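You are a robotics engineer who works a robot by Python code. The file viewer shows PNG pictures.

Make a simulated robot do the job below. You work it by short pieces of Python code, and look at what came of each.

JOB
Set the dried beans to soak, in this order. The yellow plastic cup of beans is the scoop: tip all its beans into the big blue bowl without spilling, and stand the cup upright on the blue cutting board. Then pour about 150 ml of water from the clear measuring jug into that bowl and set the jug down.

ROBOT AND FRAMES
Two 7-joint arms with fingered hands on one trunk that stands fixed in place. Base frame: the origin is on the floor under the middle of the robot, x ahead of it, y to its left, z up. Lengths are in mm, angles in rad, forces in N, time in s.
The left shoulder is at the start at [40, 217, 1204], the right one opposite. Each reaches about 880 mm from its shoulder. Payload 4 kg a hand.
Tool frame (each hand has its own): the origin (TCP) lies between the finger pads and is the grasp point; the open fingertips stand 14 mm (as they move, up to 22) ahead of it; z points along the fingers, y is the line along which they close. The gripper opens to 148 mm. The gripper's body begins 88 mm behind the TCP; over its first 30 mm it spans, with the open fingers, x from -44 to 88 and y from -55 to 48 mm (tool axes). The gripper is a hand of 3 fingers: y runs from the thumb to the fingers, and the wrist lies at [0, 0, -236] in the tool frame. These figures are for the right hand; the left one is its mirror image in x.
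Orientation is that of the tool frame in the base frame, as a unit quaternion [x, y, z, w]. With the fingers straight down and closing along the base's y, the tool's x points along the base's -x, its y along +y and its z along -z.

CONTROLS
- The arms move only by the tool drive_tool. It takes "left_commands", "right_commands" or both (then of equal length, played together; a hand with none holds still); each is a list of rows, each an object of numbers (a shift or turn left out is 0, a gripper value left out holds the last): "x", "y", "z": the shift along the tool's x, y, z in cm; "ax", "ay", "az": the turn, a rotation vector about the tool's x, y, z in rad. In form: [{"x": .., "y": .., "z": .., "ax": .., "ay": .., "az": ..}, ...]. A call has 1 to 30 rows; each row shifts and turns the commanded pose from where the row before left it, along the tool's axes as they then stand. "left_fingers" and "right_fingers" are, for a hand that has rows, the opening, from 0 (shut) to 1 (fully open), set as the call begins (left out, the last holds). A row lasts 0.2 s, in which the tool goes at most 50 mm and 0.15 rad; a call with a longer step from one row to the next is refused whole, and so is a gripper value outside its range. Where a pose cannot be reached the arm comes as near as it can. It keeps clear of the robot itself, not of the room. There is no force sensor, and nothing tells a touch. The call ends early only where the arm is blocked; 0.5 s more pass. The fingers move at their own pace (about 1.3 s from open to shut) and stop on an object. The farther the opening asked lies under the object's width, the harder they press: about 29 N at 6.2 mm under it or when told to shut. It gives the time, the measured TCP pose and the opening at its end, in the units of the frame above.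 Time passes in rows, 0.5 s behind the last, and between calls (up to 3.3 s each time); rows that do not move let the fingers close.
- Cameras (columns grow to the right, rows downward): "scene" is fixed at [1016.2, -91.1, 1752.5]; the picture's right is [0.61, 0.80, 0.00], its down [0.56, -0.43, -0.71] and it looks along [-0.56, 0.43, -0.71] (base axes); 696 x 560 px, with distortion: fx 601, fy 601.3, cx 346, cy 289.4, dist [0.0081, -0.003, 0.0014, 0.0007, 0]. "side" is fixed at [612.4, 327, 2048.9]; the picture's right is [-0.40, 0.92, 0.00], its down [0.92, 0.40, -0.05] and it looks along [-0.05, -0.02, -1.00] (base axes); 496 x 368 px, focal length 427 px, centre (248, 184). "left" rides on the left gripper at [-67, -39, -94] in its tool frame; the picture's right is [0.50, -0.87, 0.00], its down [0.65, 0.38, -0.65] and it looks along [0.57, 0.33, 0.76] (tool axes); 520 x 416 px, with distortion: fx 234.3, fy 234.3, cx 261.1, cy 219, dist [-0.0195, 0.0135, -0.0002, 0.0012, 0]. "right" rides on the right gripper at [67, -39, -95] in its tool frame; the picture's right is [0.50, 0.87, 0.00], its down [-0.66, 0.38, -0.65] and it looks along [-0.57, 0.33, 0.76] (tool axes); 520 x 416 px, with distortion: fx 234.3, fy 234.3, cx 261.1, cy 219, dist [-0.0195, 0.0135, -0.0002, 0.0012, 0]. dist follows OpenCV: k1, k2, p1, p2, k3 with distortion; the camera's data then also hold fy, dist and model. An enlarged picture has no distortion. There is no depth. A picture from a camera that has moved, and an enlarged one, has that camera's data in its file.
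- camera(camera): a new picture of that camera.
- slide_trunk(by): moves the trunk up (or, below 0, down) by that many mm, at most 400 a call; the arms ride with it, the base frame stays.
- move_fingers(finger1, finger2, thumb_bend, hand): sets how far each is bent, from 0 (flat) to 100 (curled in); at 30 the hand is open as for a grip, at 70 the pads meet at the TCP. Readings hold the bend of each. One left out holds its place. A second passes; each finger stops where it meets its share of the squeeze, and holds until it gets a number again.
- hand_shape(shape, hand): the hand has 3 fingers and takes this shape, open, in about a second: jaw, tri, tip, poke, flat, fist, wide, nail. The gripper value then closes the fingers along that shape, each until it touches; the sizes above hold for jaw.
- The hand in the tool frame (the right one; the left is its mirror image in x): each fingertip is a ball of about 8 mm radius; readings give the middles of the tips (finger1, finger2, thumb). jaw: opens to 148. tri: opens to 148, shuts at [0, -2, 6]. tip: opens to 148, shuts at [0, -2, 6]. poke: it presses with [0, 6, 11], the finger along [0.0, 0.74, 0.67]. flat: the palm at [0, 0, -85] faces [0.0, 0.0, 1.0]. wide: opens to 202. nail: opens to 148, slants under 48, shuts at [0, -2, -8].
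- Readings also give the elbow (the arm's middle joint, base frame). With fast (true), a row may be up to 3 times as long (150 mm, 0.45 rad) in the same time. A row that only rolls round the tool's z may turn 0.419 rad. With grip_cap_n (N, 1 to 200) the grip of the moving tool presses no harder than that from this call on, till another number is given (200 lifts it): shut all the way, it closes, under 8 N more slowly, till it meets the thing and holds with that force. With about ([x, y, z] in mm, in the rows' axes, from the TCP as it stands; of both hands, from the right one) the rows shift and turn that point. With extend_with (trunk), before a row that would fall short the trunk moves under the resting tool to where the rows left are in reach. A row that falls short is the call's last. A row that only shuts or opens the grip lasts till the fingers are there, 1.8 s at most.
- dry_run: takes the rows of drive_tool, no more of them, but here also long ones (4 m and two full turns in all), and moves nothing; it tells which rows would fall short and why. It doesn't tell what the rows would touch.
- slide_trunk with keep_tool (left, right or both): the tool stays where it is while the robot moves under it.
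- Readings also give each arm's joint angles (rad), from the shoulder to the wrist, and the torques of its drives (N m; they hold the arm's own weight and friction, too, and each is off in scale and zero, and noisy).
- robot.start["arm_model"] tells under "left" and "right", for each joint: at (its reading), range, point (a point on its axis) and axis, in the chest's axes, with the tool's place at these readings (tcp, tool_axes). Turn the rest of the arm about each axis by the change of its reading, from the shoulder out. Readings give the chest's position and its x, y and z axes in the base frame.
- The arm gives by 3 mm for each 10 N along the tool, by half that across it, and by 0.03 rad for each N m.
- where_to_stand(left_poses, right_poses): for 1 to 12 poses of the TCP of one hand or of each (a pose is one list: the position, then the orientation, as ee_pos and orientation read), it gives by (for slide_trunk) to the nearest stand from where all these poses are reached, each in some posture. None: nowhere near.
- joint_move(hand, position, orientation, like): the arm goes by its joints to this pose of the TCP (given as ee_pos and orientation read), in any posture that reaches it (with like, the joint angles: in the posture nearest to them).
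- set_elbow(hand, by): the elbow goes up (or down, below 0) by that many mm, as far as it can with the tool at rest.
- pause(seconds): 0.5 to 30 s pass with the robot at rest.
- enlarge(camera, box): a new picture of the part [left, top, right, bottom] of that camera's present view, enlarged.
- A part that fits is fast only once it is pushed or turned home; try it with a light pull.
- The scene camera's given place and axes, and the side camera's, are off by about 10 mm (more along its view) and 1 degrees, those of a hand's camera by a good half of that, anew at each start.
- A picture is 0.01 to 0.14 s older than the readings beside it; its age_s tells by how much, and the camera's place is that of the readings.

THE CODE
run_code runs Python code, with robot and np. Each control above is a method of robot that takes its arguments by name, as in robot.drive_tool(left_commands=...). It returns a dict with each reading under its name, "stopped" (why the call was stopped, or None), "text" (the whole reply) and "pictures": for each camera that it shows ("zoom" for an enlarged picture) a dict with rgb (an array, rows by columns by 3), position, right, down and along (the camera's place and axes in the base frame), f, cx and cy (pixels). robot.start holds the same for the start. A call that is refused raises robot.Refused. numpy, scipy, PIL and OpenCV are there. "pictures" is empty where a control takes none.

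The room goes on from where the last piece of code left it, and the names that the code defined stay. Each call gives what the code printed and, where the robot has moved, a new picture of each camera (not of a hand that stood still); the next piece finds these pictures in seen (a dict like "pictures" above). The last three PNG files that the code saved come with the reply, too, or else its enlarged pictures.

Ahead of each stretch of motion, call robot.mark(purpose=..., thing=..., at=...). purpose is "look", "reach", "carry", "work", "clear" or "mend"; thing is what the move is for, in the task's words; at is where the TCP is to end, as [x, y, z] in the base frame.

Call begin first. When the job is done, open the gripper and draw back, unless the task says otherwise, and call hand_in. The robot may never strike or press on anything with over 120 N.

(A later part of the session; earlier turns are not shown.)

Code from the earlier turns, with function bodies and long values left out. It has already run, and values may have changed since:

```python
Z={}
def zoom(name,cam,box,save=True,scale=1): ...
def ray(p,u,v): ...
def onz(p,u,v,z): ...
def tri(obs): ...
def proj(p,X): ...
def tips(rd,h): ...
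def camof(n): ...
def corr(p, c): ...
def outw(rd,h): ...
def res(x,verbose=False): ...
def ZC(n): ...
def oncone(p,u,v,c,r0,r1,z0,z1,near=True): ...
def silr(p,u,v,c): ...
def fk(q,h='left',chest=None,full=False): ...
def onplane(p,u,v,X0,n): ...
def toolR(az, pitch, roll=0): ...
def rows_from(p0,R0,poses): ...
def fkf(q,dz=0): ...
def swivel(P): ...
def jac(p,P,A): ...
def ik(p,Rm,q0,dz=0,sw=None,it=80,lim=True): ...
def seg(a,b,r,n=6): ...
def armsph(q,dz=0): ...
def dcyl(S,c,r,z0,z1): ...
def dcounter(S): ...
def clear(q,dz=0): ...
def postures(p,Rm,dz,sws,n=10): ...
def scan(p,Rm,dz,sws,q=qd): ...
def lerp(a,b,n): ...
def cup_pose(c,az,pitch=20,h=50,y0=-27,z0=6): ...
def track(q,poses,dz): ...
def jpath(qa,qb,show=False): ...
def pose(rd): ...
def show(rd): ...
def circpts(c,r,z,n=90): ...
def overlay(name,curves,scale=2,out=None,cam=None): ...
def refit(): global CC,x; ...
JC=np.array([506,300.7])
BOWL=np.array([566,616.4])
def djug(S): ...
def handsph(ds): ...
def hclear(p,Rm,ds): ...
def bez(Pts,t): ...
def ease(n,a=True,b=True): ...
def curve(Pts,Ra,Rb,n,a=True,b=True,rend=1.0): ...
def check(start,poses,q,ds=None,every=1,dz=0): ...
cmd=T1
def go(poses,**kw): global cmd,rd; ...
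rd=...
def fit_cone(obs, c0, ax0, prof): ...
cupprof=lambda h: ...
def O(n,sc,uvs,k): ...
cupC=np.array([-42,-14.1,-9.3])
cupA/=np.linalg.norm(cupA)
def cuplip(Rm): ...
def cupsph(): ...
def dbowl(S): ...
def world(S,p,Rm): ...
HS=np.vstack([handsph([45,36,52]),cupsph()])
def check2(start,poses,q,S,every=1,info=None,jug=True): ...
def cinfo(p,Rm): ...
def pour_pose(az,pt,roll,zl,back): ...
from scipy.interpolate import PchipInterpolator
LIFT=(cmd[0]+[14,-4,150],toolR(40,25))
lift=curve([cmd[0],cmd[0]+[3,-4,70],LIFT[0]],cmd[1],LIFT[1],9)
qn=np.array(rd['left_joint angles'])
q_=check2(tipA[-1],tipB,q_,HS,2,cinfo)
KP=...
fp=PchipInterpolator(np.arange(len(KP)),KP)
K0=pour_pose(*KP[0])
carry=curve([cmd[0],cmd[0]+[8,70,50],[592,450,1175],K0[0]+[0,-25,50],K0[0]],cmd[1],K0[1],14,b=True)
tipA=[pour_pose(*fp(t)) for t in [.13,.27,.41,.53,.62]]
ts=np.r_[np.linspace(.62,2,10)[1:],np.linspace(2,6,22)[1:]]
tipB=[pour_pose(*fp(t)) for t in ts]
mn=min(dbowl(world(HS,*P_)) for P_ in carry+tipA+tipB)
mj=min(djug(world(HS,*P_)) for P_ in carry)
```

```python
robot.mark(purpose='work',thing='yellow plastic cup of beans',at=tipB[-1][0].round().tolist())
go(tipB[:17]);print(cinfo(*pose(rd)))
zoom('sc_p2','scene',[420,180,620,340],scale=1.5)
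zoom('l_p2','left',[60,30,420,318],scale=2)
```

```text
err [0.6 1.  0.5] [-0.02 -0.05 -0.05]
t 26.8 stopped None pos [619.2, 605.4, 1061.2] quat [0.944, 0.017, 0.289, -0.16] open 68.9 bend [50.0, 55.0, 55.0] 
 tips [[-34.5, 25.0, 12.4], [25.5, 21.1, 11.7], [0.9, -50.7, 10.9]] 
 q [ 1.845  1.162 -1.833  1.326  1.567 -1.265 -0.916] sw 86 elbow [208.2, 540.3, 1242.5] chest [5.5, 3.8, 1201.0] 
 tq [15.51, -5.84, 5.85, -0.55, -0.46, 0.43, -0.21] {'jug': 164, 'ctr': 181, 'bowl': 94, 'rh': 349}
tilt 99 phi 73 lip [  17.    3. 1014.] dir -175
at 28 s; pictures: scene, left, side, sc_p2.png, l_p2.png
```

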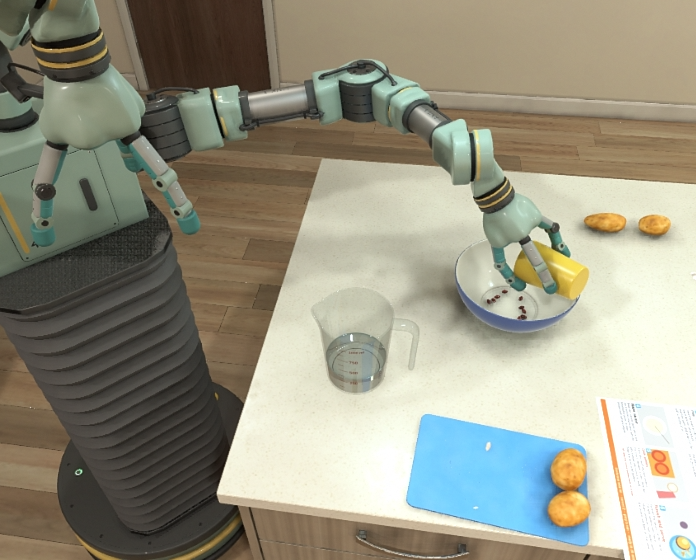

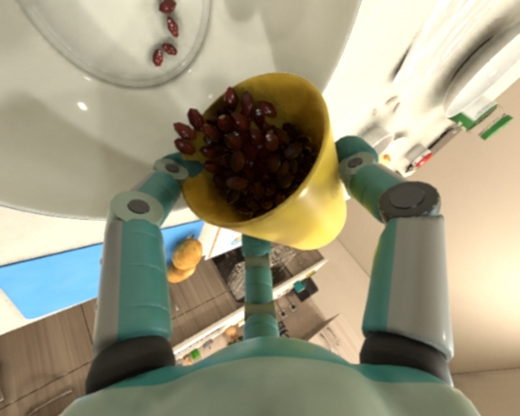

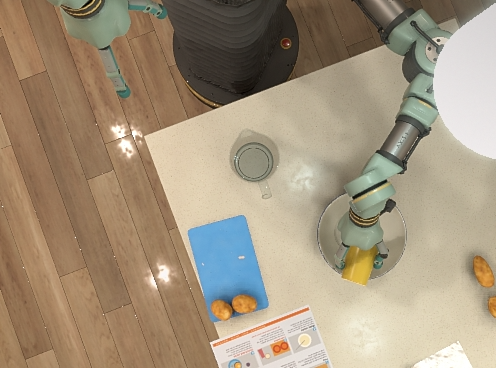

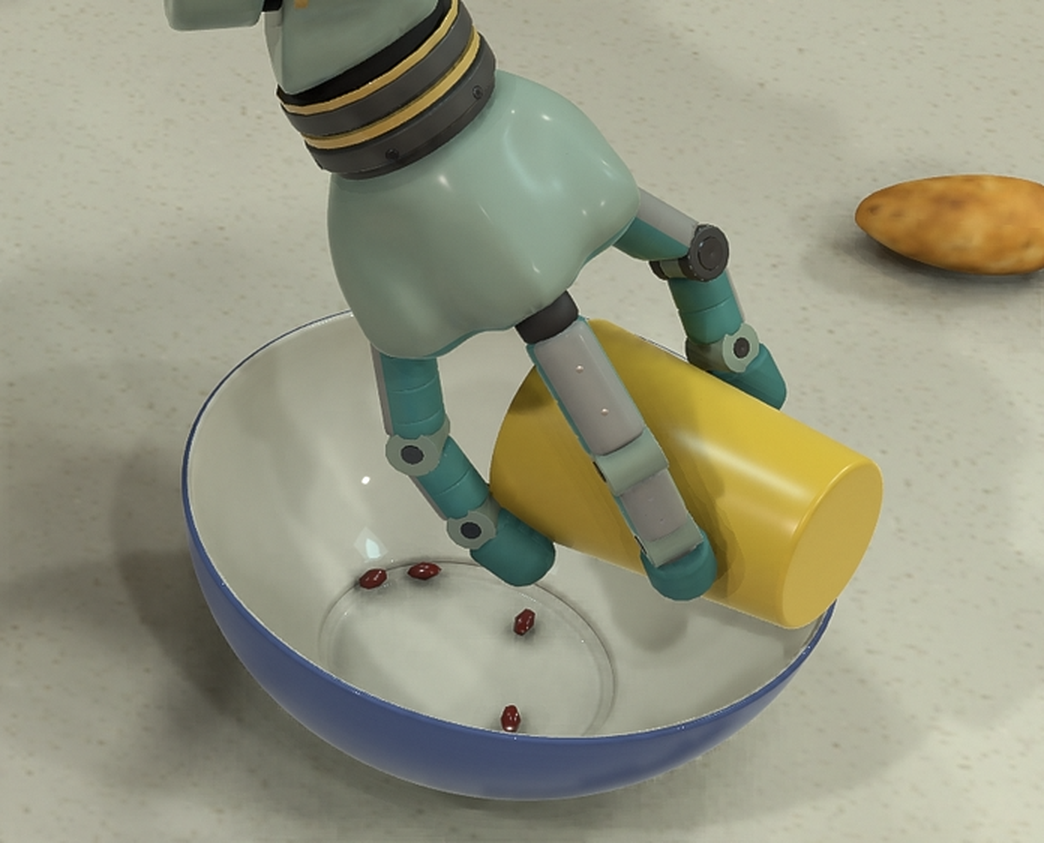

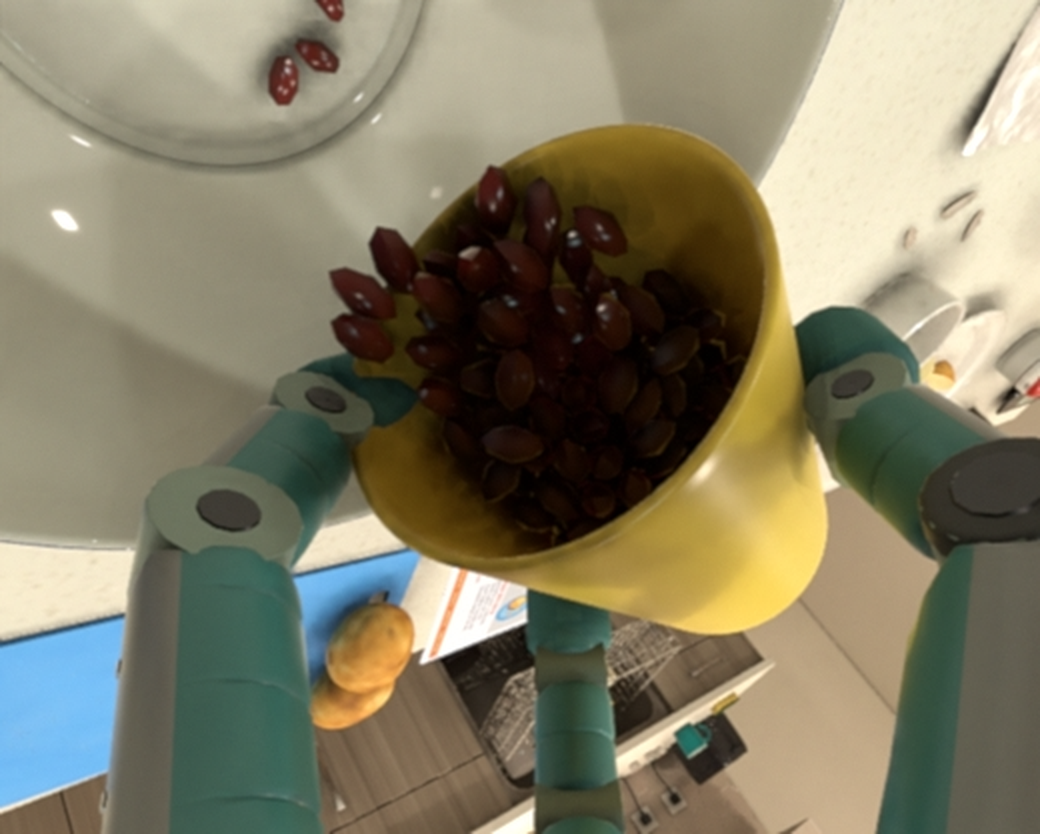

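```python
go(tipB[17:]);print(cinfo(*pose(rd)))
zoom('sc_p3','scene',[420,180,620,340],scale=1.5)
zoom('l_p3','left',[60,0,420,288],scale=2)
```

```text
err [-0.8 -0.7 -0.5] [-0.17  0.26  0.17]
t 30.9 stopped None pos [589.4, 603.9, 1062.2] quat [0.839, 0.097, 0.504, -0.179] open 68.8 bend [50.0, 55.0, 55.0] 
 tips [[-34.5, 25.0, 12.4], [25.5, 21.1, 11.7], [0.9, -50.7, 10.9]] 
 q [ 1.651  1.417 -1.782  1.768  0.719 -0.963 -0.206] sw 84 elbow [125.2, 571.7, 1202.5] chest [5.1, 3.0, 1200.9] 
 tq [9.95, -2.46, 5.97, 0.09, -0.59, 0.05, -0.15] {'jug': 149, 'ctr': 119, 'bowl': 32, 'rh': 385}
tilt 128 phi 76 lip [  13.    2. 1004.] dir -168
at 31 s; pictures: scene, left, side, sc_p3.png, l_p3.png
```

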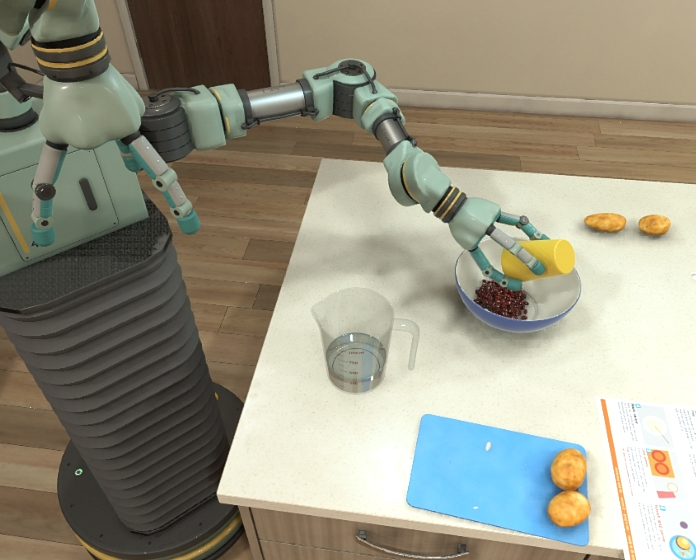

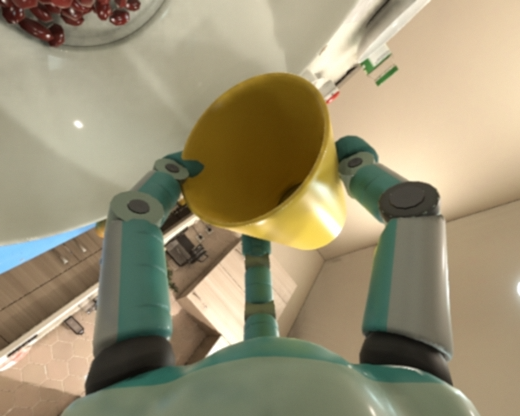

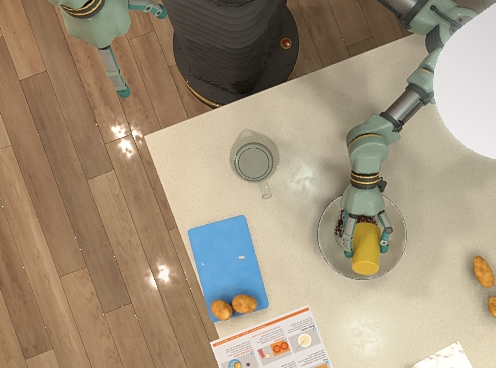

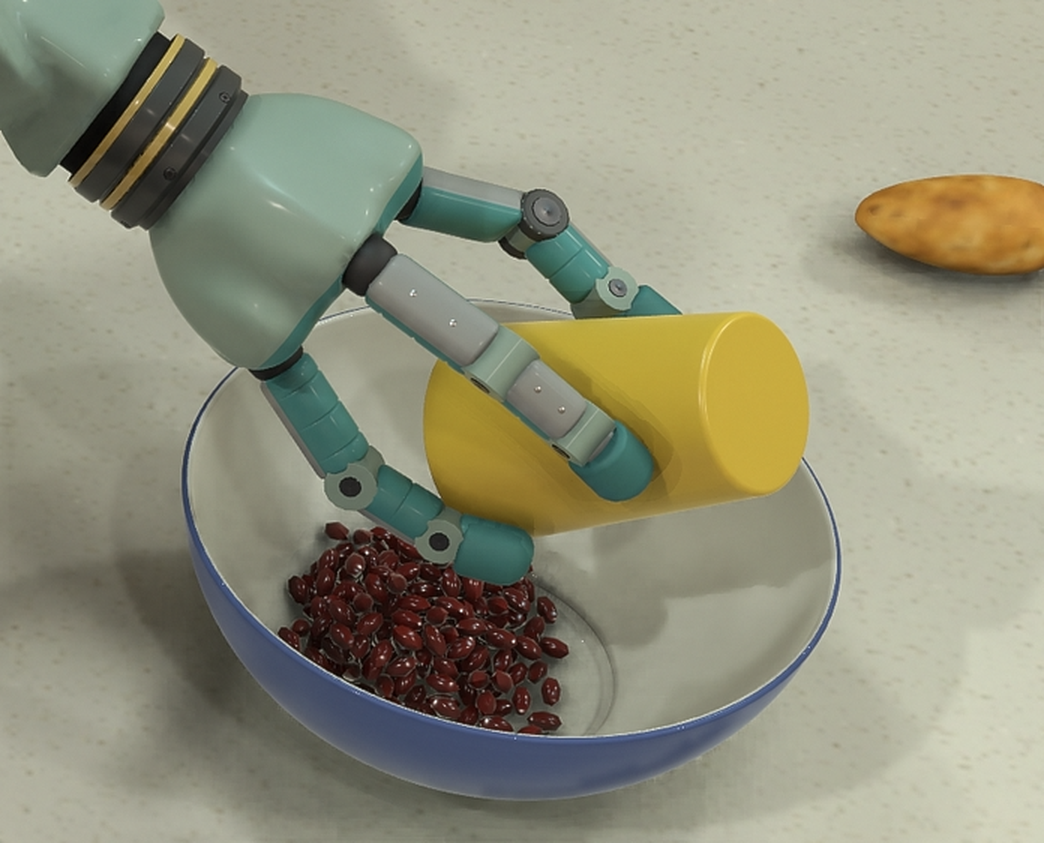

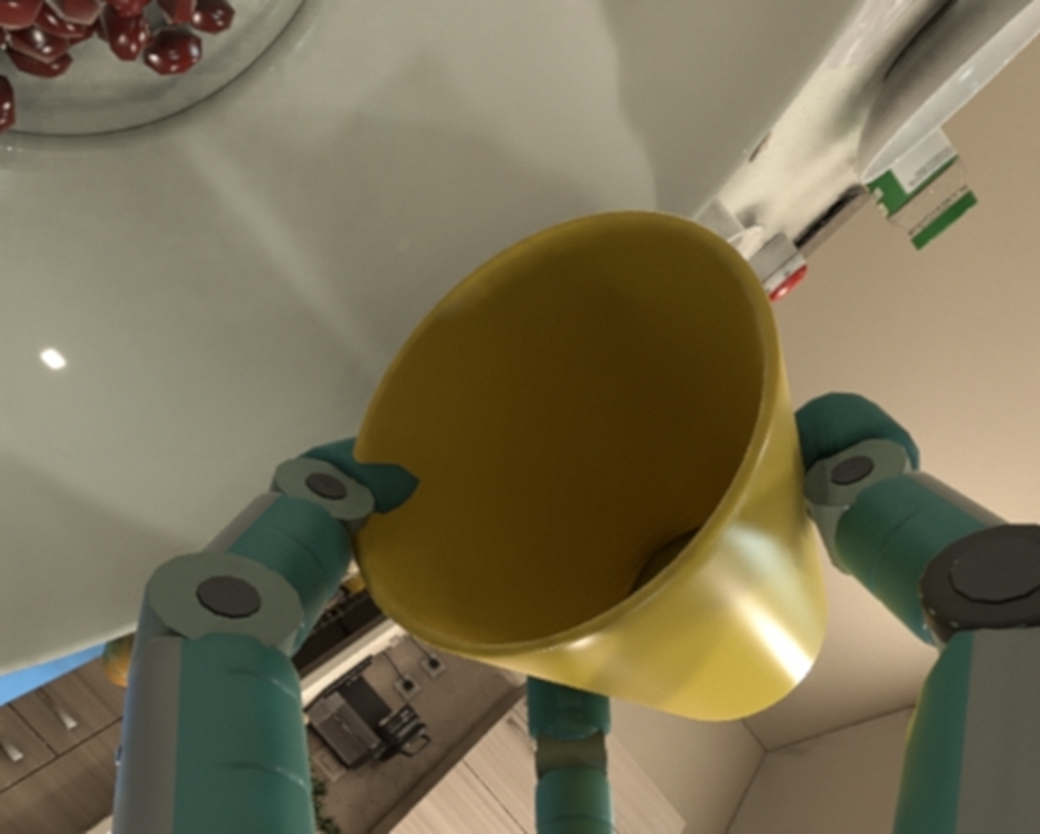

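```python
p=zoom('l_p4','left',[240,140,330,220],save=False)
pl,Rl=pose(rd);l,th,ph,u=cuplip(Rl);e=(l-cupC)/36
im=np.clip((p['rgb']/255.)**.6*255,0,255).astype(np.uint8);Z['l_p4']=dict(p,rgb=im)
line=np.array([pl+Rl@(cupC-cupA*h+e*(cupprof(h)-2)) for h in np.linspace(0,95,20)])
overlay('l_p4',[line])
```

```text
at 31 s; pictures: l_p4.png
```

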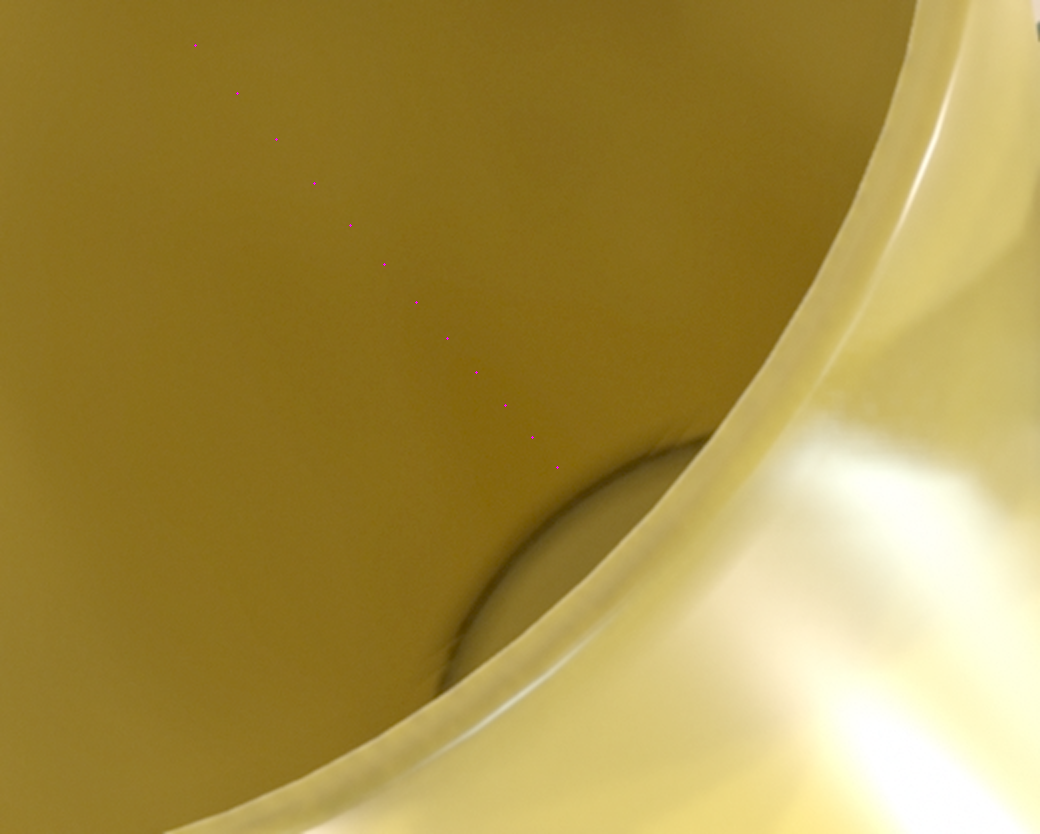

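```python
BD=np.array([onz(ZC('sd_board'),u/1.5,v/1.5,919)[:2] for u,v in [(105,97),(330,36),(430,403),(203,467)]]);print(BD)
b1=(BD[3]-BD[0]);b1/=np.linalg.norm(b1);b2=(BD[1]-BD[0]);b2/=np.linalg.norm(b2)
def board_pose(along,across,az):
    c=BD[0]+b1*along+b2*across;Rm=toolR(az,25.3);foot=cupC-cupA*98.7;p=np.r_[c,919]-Rm@foot;return p,Rm
def toboard(B,n=24):
    above=B[0]+[0,0,45]
    Pts=[cmd[0],cmd[0]+[0,0,130],[680,480,1210],B[0]+[0,0,220],above]
    t=ease(n);az=np.degrees(np.arctan2(B[1][1,2],B[1][0,2]));out=[]
    tr=np.minimum(1,np.arange(1,n+1)/(n-2))
    for a,b in zip(t,tr): out.append((bez(Pts,a),toolR(26+(az-26)*b,25+.3*b,-167*(1-b))))
    return out
qn=np.array(rd['left_joint angles'])
for al,ac,az in [(60,62,50),(60,62,57),(68,58,55)]:
    B=board_pose(al,ac,az);print(al,ac,az,B[0],(B[1]@cupA))
    pth=toboard(B);pth=pth+lerp(pth[-1],B,2)+lerp(B,(B[0]-B[1][:,2]*70,B[1]),2)
    check2(cmd,pth[:23],qn,HS,4) if az==55 else None
    q_=qn
    for P_ in pth[:23]: q_,ok=ik(*P_,q_,it=20)
    check2(pth[22],pth[23:],q_,HS,1)
```

```text
[[738.722 212.61 ]
 [639.923 333.634]
 [834.965 493.733]
 [934.851 373.27 ]]
60 62 50 [727.926 300.368 975.748] [-0.011 -0.     1.   ]
0  [ 728.  300. 1021.] 11 0.000 [ 1.69  0.32 -2.11  1.23  1.31 -1.8  -2.14] sw 62 arm: jug 65 rh 177 ctr 103 bowl 252 | hand: jug 74 bowl 212 ctr 49 
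1  [728. 300. 998.] 22 0.000 [ 1.65  0.3  -2.12  1.21  1.28 -1.78 -2.12] sw 61 arm: jug 49 rh 192 ctr 80 bowl 248 | hand: jug 73 bowl 208 ctr 26 
2  [728. 300. 976.] 22 0.000 [ 1.61  0.29 -2.13  1.17  1.25 -1.75 -2.11] sw 61 arm: jug 33 rh 204 ctr 58 bowl 246 | hand: jug 73 bowl 205 ctr 4 
3  [708. 276. 991.] 35 0.000 [ 1.65  0.29 -2.12  1.29  1.33 -1.89 -2.  ] sw 61 arm: jug 54 rh 188 ctr 73 bowl 266 | hand: jug 70 bowl 219 ctr 19 
4  [ 687.  252. 1006.] 35 0.000 [ 1.69  0.27 -2.12  1.39  1.44 -2.01 -1.9 ] sw 62 arm: jug 61 rh 169 ctr 87 bowl 289 | hand: jug 68 bowl 236 ctr 34 
60 62 57 [727.852 298.161 975.748] [-0.011 -0.002  1.   ]
0  [ 728.  298. 1021.] 11 0.000 [ 1.65  0.24 -2.08  1.07  1.4  -1.89 -2.12] sw 63 arm: jug 72 rh 169 ctr 103 bowl 263 | hand: jug 88 bowl 212 ctr 49 
1  [728. 298. 998.] 22 0.000 [ 1.61  0.23 -2.09  1.04  1.37 -1.86 -2.11] sw 62 arm: jug 56 rh 185 ctr 80 bowl 259 | hand: jug 88 bowl 208 ctr 26 
2  [728. 298. 976.] 22 0.000 [ 1.57  0.21 -2.1   1.01  1.34 -1.83 -2.1 ] sw 62 arm: jug 42 rh 192 ctr 58 bowl 257 | hand: jug 88 bowl 207 ctr 4 
3  [711. 272. 991.] 35 0.000 [ 1.61  0.2  -2.09  1.12  1.43 -1.96 -1.99] sw 63 arm: jug 63 rh 181 ctr 73 bowl 280 | hand: jug 86 bowl 224 ctr 19 
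4  [ 693.  245. 1006.] 35 0.000 [ 1.64  0.18 -2.08  1.21  1.53 -2.09 -1.88] sw 63 arm: jug 83 rh 162 ctr 87 bowl 304 | hand: jug 84 bowl 244 ctr 34 
68 58 55 [736.564 300.763 975.748] [-0.011 -0.001  1.   ]
0  [ 590.  604. 1071.] 8 0.125 [ 1.67  1.4  -1.79  1.75  0.73 -0.98 -0.33] sw 84 arm: jug 148 rh 383 ctr 132 bowl 42 | hand: jug 163 bowl 43 ctr 97 
4  [ 600.  591. 1123.] 16 0.124 [ 1.81  1.33 -1.8   1.76  0.9  -1.24 -0.81] sw 88 arm: jug 150 rh 359 ctr 205 bowl 116 | hand: jug 162 bowl 88 ctr 152 
8  [ 633.  534. 1170.] 24 0.124 [ 1.92  1.12 -1.84  1.73  1.07 -1.54 -1.13] sw 86 arm: jug 141 rh 281 ctr 252 bowl 165 | hand: jug 138 bowl 132 ctr 216 
12  [ 682.  437. 1178.] 29 0.124 [ 1.93  0.8  -1.91  1.59  1.23 -1.77 -1.36] sw 78 arm: jug 125 rh 174 ctr 260 bowl 212 | hand: jug 114 bowl 165 ctr 220 
16  [ 720.  347. 1137.] 25 0.124 [ 1.86  0.49 -1.99  1.36  1.35 -1.87 -1.67] sw 69 arm: jug 104 rh 113 ctr 219 bowl 254 | hand: jug 109 bowl 203 ctr 166 
20  [ 735.  305. 1064.] 20 0.124 [ 1.73  0.29 -2.06  1.14  1.38 -1.86 -2.07] sw 64 arm: jug 86 rh 145 ctr 146 bowl 266 | hand: jug 94 bowl 219 ctr 90 
22  [ 736.  301. 1032.] 15 0.000 [ 1.67  0.25 -2.08  1.07  1.37 -1.84 -2.17] sw 62 arm: jug 78 rh 164 ctr 114 bowl 263 | hand: jug 92 bowl 217 ctr 60 
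0  [ 737.  301. 1021.] 11 0.000 [ 1.65  0.25 -2.09  1.06  1.36 -1.83 -2.17] sw 62 arm: jug 70 rh 171 ctr 103 bowl 260 | hand: jug 91 bowl 215 ctr 49 
1  [737. 301. 998.] 22 0.000 [ 1.61  0.23 -2.1   1.03  1.33 -1.8  -2.16] sw 62 arm: jug 54 rh 187 ctr 80 bowl 257 | hand: jug 90 bowl 211 ctr 26 
2  [737. 301. 976.] 22 0.000 [ 1.57  0.22 -2.11  1.    1.3  -1.77 -2.15] sw 62 arm: jug 39 rh 193 ctr 58 bowl 255 | hand: jug 90 bowl 208 ctr 4 
3  [718. 275. 991.] 35 0.000 [ 1.61  0.22 -2.1   1.12  1.38 -1.9  -2.04] sw 62 arm: jug 60 rh 183 ctr 73 bowl 276 | hand: jug 89 bowl 224 ctr 19 
4  [ 700.  249. 1006.] 35 0.000 [ 1.65  0.2  -2.09  1.22  1.48 -2.03 -1.93] sw 63 arm: jug 81 rh 164 ctr 87 bowl 300 | hand: jug 86 bowl 243 ctr 34
at 31 s; pictures: none, as the robot has not moved
```

```python
B=board_pose(66,64,54);B=(np.r_[B[0][:2],976.2],toolR(54,25))
pth=toboard(B)[:22]
last=pth[-1]
for z_,f_ in [(1026,.6),(1006,1),(991,1),(982,1),(978,1),(976.2,1)]:
    pth.append((np.r_[last[0][:2]+(B[0][:2]-last[0][:2])*f_,z_],B[1]))
check2(cmd,pth,qn,HS,9)
robot.mark(purpose='carry',thing='yellow plastic cup',at=B[0].round().tolist())
go(pth)
zoom('sc_b1','scene',[380,380,560,540],scale=1.5)
zoom('sd_b1','side',[170,190,280,290],scale=2)
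zoom('l_b1','left',[160,50,420,270],scale=2)
```

```text
0  [ 590.  604. 1071.] 8 0.125 [ 1.67  1.4  -1.79  1.75  0.73 -0.98 -0.33] sw 84 arm: jug 148 rh 383 ctr 132 bowl 42 | hand: jug 163 bowl 43 ctr 97 
9  [ 644.  513. 1177.] 25 0.125 [ 1.93  1.05 -1.85  1.71  1.11 -1.6  -1.2 ] sw 85 arm: jug 136 rh 260 ctr 258 bowl 176 | hand: jug 131 bowl 139 ctr 227 
18  [ 725.  323. 1102.] 22 0.125 [ 1.8   0.4  -2.03  1.3   1.37 -1.87 -1.85] sw 66 arm: jug 88 rh 127 ctr 184 bowl 259 | hand: jug 93 bowl 210 ctr 128 
27  [731. 304. 976.] 2 0.000 [ 1.58  0.25 -2.12  1.07  1.29 -1.78 -2.12] sw 61 arm: jug 35 rh 198 ctr 57 bowl 248 | hand: jug 81 bowl 203 ctr 4 
err [1.5 0.8 0.6] [-0.27 -0.02 -0.01]
t 36.8 stopped None pos [732.7, 305.3, 976.8] quat [-0.384, 0.752, 0.242, 0.478] open 69.0 bend [50.0, 55.0, 55.0] 
 tips [[-34.5, 25.0, 12.4], [25.5, 21.1, 11.7], [0.9, -50.7, 10.9]] 
 q [ 1.597  0.257 -2.131  1.1    1.302 -1.789 -2.094] sw 61 elbow [398.2, 286.0, 1205.3] chest [6.0, 1.0, 1206.1] 
 tq [22.34, -2.0, 3.15, -2.07, -0.57, -0.51, -0.16] {'jug': 40, 'ctr': 63, 'bowl': 248, 'rh': 197}
at 37 s; pictures: scene, left, side, sc_b1.png, sd_b1.png, l_b1.png
```

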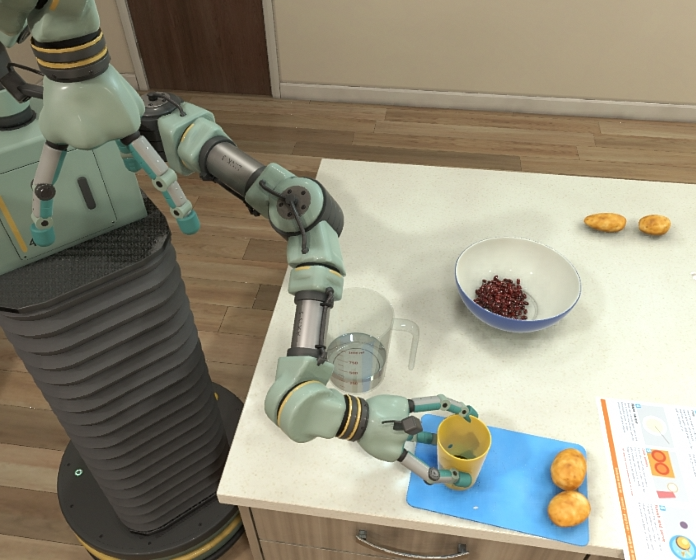

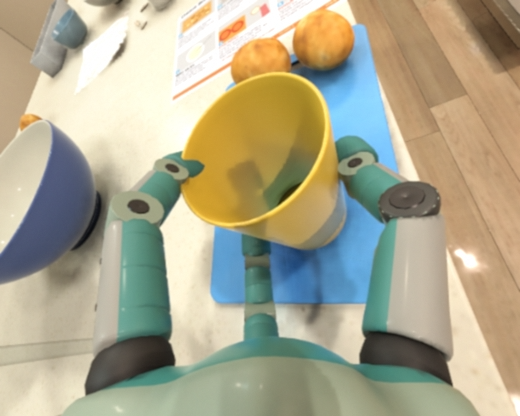

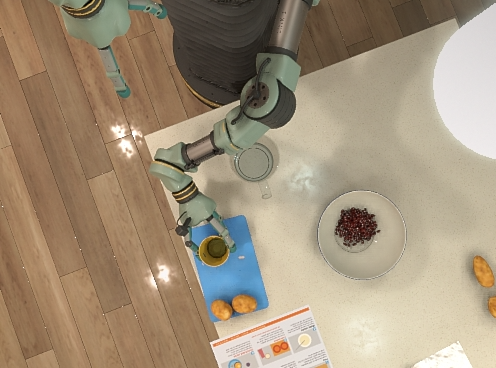

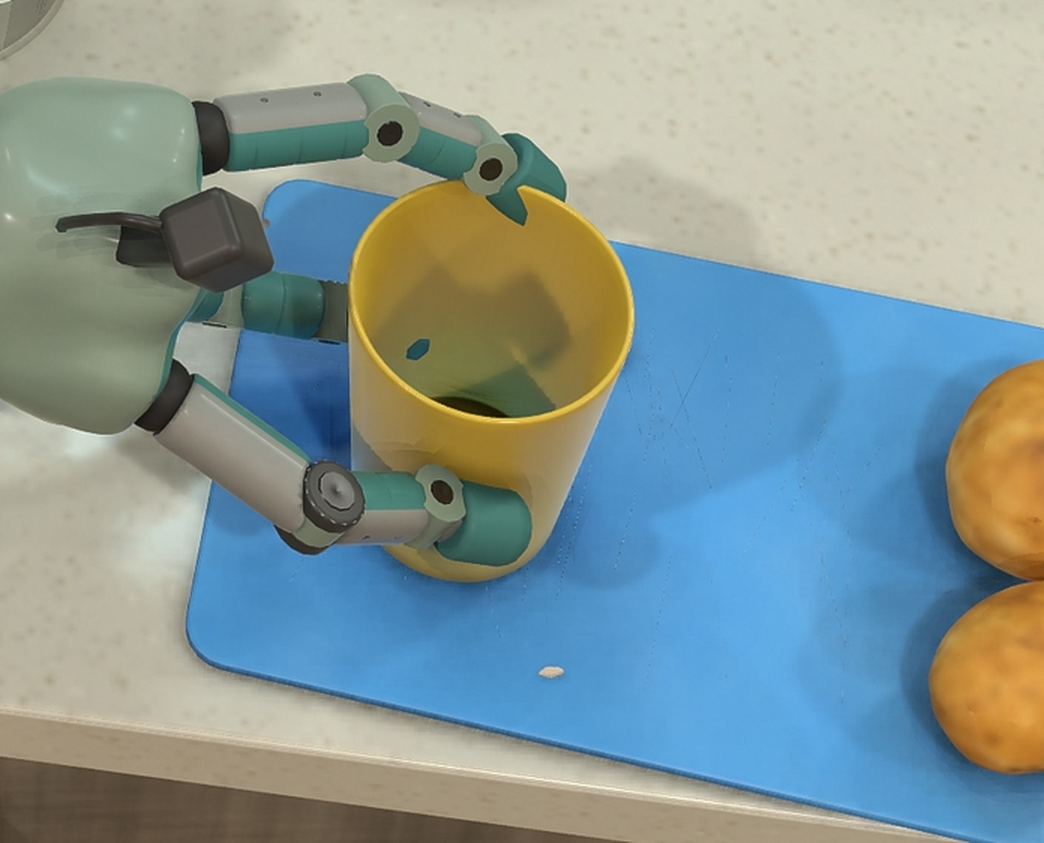

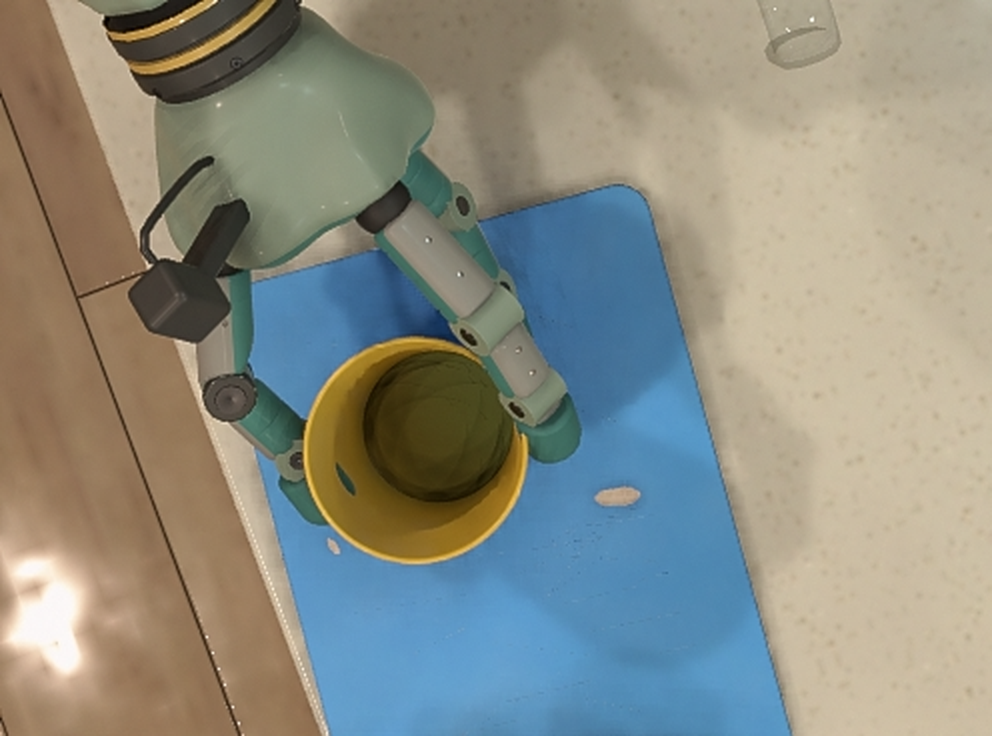

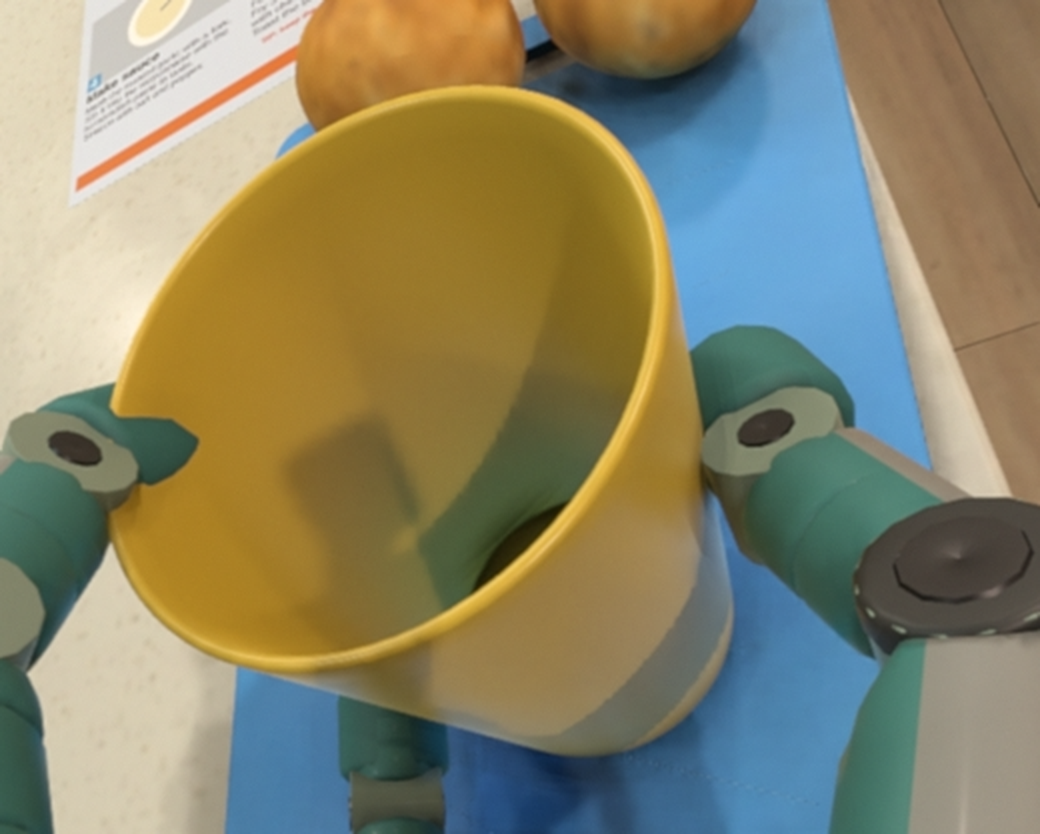

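```python
RIMZ=1059.3
print('spout',onz(ZC('sd_jug'),410/2,59/2,RIMZ),'root',tri([(ZC('sc_jug'),757/1.6,328/1.6),(ZC('sd_jug'),561/2,520/2),(ZC('r_jug'),527/2,682/2)]),'end',onz(ZC('sd_jug'),606/2,680/2,1032))
HAZ=43.3
def jug_tool(az):
    Rm=toolR(az,90);p=np.r_[JC,RIMZ-12]
    return p,Rm,dict(C=Rm.T@(np.r_[JC,RIMZ]-p),a=Rm.T@[0,0,1.],s=Rm.T@[-np.cos(np.radians(HAZ)),-np.sin(np.radians(HAZ)),0])
def jug_pose(J,lip,tilt,haz):
    h=np.radians(haz);t=np.radians(tilt);s0=np.array([-np.cos(h),-np.sin(h),0]);up=np.array([0,0,1.])
    a=up*np.cos(t)+s0*np.sin(t);sp=s0*np.cos(t)-up*np.sin(t)
    Rm=np.stack([a,sp,np.cross(a,sp)],1)@np.stack([J['a'],J['s'],np.cross(J['a'],J['s'])],1).T
    return np.array(lip,float)-Rm@(J['C']+70*J['s']),Rm
def jugsph(J):
    S=[];e2=np.cross(J['a'],J['s'])
    for h in np.linspace(0,144,13):
        for a in np.linspace(0,2*np.pi,24,endpoint=False): S.append(np.r_[J['C']-J['a']*h+(60-h*9.3/144)*(np.cos(a)*J['s']+np.sin(a)*e2),0])
    S.append(np.r_[J['C']+71*J['s'],0])
    for h in (15,60,115): S.append(np.r_[J['C']-J['a']*h-95*J['s'],11])
    return np.array(S)
qn=np.array(rd['left_joint angles'])
BACK=(cmd[0]+cmd[1]@[0,12,-70],cmd[1])
for az in (38.3,108.3):
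    print('---- az',az);p,Rm,J=jug_tool(az);S=np.vstack([handsph([66,66,66]),jugsph(J)])
    OVER=(p+[0,0,55],Rm)
    pa=curve([BACK[0],BACK[0]+[-25,-20,110],OVER[0]+[30,-20,90],OVER[0]],BACK[1],Rm,14)
    q_=check2(cmd,lerp(cmd,BACK,3)+pa+lerp(OVER,(p,Rm),2),qn,handsph([82,82,82]),3)
    lip=np.r_[BOWL-25*np.array([np.cos(.755),np.sin(.755)]),1060]
    UPJ=(p+[0,0,120],Rm);K1=jug_pose(J,lip+[0,0,50],45,HAZ);K2=jug_pose(J,lip,65,HAZ);K3=jug_pose(J,lip+[0,0,-20],80,HAZ)
    check2((p,Rm),lerp((p,Rm),UPJ,3)+lerp(UPJ,K1,9)+lerp(K1,K2,3)+lerp(K2,K3,3),q_,S,3,jug=False)
```

```text
spout [ 453.045  253.994 1059.3  ] root (array([ 547.2,  340.1, 1047. ]), [0.1, 0.1, 0.2]) end [ 580.834  368.706 1032.   ]
---- az 38.3
0  [716. 290. 986.] 24 0.000 [ 1.62  0.26 -2.13  1.17  1.35 -1.87 -2.03] sw 61 arm: jug 49 rh 192 ctr 67 bowl 260 | hand: jug 76 bowl 191 ctr -7 
3  [ 682.  258. 1016.] 11 0.037 [ 1.71  0.27 -2.11  1.37  1.53 -2.05 -1.89] sw 62 arm: jug 59 rh 157 ctr 101 bowl 287 | hand: jug 60 bowl 214 ctr 24 
6  [ 655.  255. 1073.] 25 0.090 [ 1.86  0.38 -1.99  1.51  1.74 -2.04 -2.05] sw 67 arm: jug 72 rh 79 ctr 178 bowl 299 | hand: jug 32 bowl 225 ctr 90 
9  [ 597.  265. 1129.] 27 0.112 [ 2.01  0.56 -1.87  1.61  2.08 -2.05 -2.25] sw 74 arm: jug 116 rh 44 ctr 257 bowl 310 | hand: jug 18 bowl 225 ctr 162 
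12  [ 538.  285. 1139.] 19 0.101 [ 2.07  0.73 -1.81  1.64  2.39 -2.07 -2.43] sw 81 arm: jug 136 rh 113 ctr 280 bowl 294 | hand: jug 47 bowl 197 ctr 192 
15  [ 509.  299. 1110.] 13 0.058 [ 2.    0.83 -1.78  1.62  2.52 -2.05 -2.57] sw 85 arm: jug 111 rh 162 ctr 255 bowl 256 | hand: jug 38 bowl 157 ctr 177 
18  [ 506.  301. 1047.] 28 0.000 [ 1.86  0.87 -1.75  1.67  2.39 -1.94 -2.63] sw 85 arm: jug 48 rh 175 ctr 192 bowl 211 | hand: jug 2 bowl 126 ctr 117 
0  [ 506.  301. 1087.] 40 0.000 [ 1.95  0.85 -1.76  1.63  2.49 -2.02 -2.6 ] sw 85 arm: jug - rh 169 ctr 232 bowl 236 | hand: jug - bowl 132 ctr 40 
3  [ 515.  338. 1165.] 39 0.087 [ 2.11  0.84 -1.79  1.52  2.6  -2.2  -2.62] sw 87 arm: jug - rh 190 ctr 300 bowl 275 | hand: jug - bowl 109 ctr 114 
6  [ 543.  451. 1160.] 39 0.087 [ 2.02  1.   -1.68  1.52  2.22 -2.16 -2.83] sw 94 arm: jug - rh 257 ctr 285 bowl 223 | hand: jug - bowl 27 ctr 103 
8 NO [ 562.  526. 1156.] 39 0.087 [ 1.89  1.09 -1.53  1.49  1.91 -2.06 -3.  ] sw 100 arm: jug - rh 299 ctr 273 bowl 198 | hand: jug - bowl 20 ctr 102 
9 NO [ 571.  564. 1155.] 39 0.087 [ 1.74  1.12 -1.35  1.46  1.74 -2.02 -3.  ] sw 106 arm: jug - rh 322 ctr 262 bowl 190 | hand: jug - bowl 34 ctr 102 
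10 NO [ 581.  601. 1153.] 39 0.087 [ 1.68  1.15 -1.3   1.42  1.57 -1.87 -3.  ] sw 106 arm: jug - rh 346 ctr 255 bowl 185 | hand: jug - bowl 35 ctr 104 
11 NO [ 590.  639. 1151.] 39 0.087 [ 1.79  1.19 -1.51  1.36  1.46 -1.62 -3.  ] sw 100 arm: jug - rh 352 ctr 261 bowl 183 | hand: jug - bowl 24 ctr 107 
12 NO [ 586.  635. 1140.] 12 0.116 [ 1.95  1.24 -1.83  1.52  1.32 -1.46 -3.  ] sw 91 arm: jug - rh 359 ctr 243 bowl 159 | hand: jug - bowl 17 ctr 103 
13 NO [ 581.  631. 1129.] 12 0.116 [ 2.05  1.28 -2.04  1.65  1.13 -1.37 -3.  ] sw 85 arm: jug - rh 361 ctr 222 bowl 136 | hand: jug - bowl 12 ctr 102 
15  [ 573.  623. 1115.] 7 0.087 [ 1.97  1.33 -2.09  1.8   0.78 -1.39 -2.81] sw 81 arm: jug - rh 370 ctr 187 bowl 98 | hand: jug - bowl 18 ctr 107 
17  [ 565.  616. 1107.] 7 0.087 [ 1.87  1.34 -2.12  1.88  0.52 -1.48 -2.58] sw 77 arm: jug - rh 374 ctr 161 bowl 71 | hand: jug - bowl 30 ctr 119 
---- az 108.3
0  [716. 290. 986.] 24 0.000 [ 1.62  0.26 -2.13  1.17  1.35 -1.87 -2.03] sw 61 arm: jug 49 rh 192 ctr 67 bowl 260 | hand: jug 76 bowl 191 ctr -7 
3  [ 682.  258. 1016.] 11 0.046 [ 1.71  0.26 -2.11  1.35  1.55 -2.06 -1.85] sw 62 arm: jug 61 rh 155 ctr 101 bowl 289 | hand: jug 63 bowl 212 ctr 23 
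6  [ 655.  255. 1073.] 25 0.112 [ 1.85  0.3  -2.02  1.36  1.87 -2.13 -1.78] sw 64 arm: jug 81 rh 74 ctr 177 bowl 307 | hand: jug 50 bowl 217 ctr 85 
9  [ 597.  265. 1129.] 27 0.139 [ 2.04  0.42 -1.98  1.43  2.26 -2.15 -1.63] sw 67 arm: jug 120 rh 10 ctr 256 bowl 318 | hand: jug 34 bowl 219 ctr 155 
12  [ 538.  285. 1139.] 19 0.125 [ 2.13  0.62 -1.97  1.53  2.5  -2.08 -1.51] sw 72 arm: jug 136 rh 91 ctr 280 bowl 287 | hand: jug 50 bowl 210 ctr 187 
15  [ 509.  299. 1110.] 13 0.072 [ 2.1   0.79 -1.94  1.61  2.54 -1.95 -1.47] sw 78 arm: jug 111 rh 156 ctr 255 bowl 229 | hand: jug 39 bowl 194 ctr 177 
18  [ 506.  301. 1047.] 28 0.000 [ 1.97  0.85 -1.92  1.67  2.39 -1.81 -1.49] sw 78 arm: jug 48 rh 173 ctr 192 bowl 174 | hand: jug 2 bowl 172 ctr 117 
0  [ 506.  301. 1087.] 40 0.000 [ 2.05  0.83 -1.93  1.63  2.49 -1.89 -1.47] sw 79 arm: jug - rh 167 ctr 232 bowl 205 | hand: jug - bowl 132 ctr 40 
3  [ 515.  338. 1165.] 39 0.087 [ 2.2   0.82 -1.95  1.52  2.6  -2.07 -1.5 ] sw 80 arm: jug - rh 187 ctr 308 bowl 264 | hand: jug - bowl 109 ctr 114 
6  [ 543.  451. 1160.] 39 0.087 [ 2.15  0.98 -1.88  1.52  2.22 -2.03 -1.68] sw 88 arm: jug - rh 255 ctr 294 bowl 223 | hand: jug - bowl 27 ctr 103 
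9  [ 571.  564. 1155.] 39 0.087 [ 2.03  1.12 -1.78  1.46  1.78 -1.81 -1.96] sw 93 arm: jug - rh 321 ctr 279 bowl 190 | hand: jug - bowl 34 ctr 102 
12  [ 586.  635. 1140.] 12 0.116 [ 1.91  1.25 -1.77  1.52  1.31 -1.48 -2.04] sw 92 arm: jug - rh 360 ctr 243 bowl 159 | hand: jug - bowl 17 ctr 103 
15  [ 573.  623. 1115.] 7 0.087 [ 1.77  1.34 -1.84  1.8   0.78 -1.42 -1.65] sw 85 arm: jug - rh 369 ctr 187 bowl 98 | hand: jug - bowl 18 ctr 107 
17  [ 565.  616. 1107.] 7 0.087 [ 1.67  1.36 -1.87  1.88  0.51 -1.49 -1.42] sw 81 arm: jug - rh 378 ctr 161 bowl 71 | hand: jug - bowl 30 ctr 119
at 37 s; pictures: none, as the robot has not moved
```

```python
BACK=(cmd[0]+cmd[1]@[0,12,-66],cmd[1])
robot.mark(purpose='clear',thing='yellow plastic cup',at=BACK[0].round().tolist())
rd=robot.move_fingers(hand='left',finger1=44,finger2=52,thumb_bend=30);show(rd)
zoom('sd_b2','side',[170,190,280,290],scale=2)
zoom('sc_b2','scene',[380,380,560,540],scale=1.5)
```

```text
t 38.2 stopped None pos [732.4, 303.9, 976.0] quat [-0.384, 0.753, 0.242, 0.477] open 107.5 bend [42.0, 51.0, 33.0] 
 tips [[-51.3, 29.9, 7.1], [38.1, 21.7, 6.5], [0.3, -81.5, 6.3]] 
 q [ 1.597  0.257 -2.131  1.101  1.302 -1.787 -2.093] sw 61 elbow [397.9, 284.7, 1201.8] chest [6.0, 0.9, 1206.1] 
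 tq [23.37, -1.3, 3.14, -2.11, -0.55, -0.82, -0.13] {'jug': 40, 'ctr': 63, 'bowl': 248, 'rh': 197}
at 38 s; pictures: scene, left, side, sd_b2.png, sc_b2.png
```

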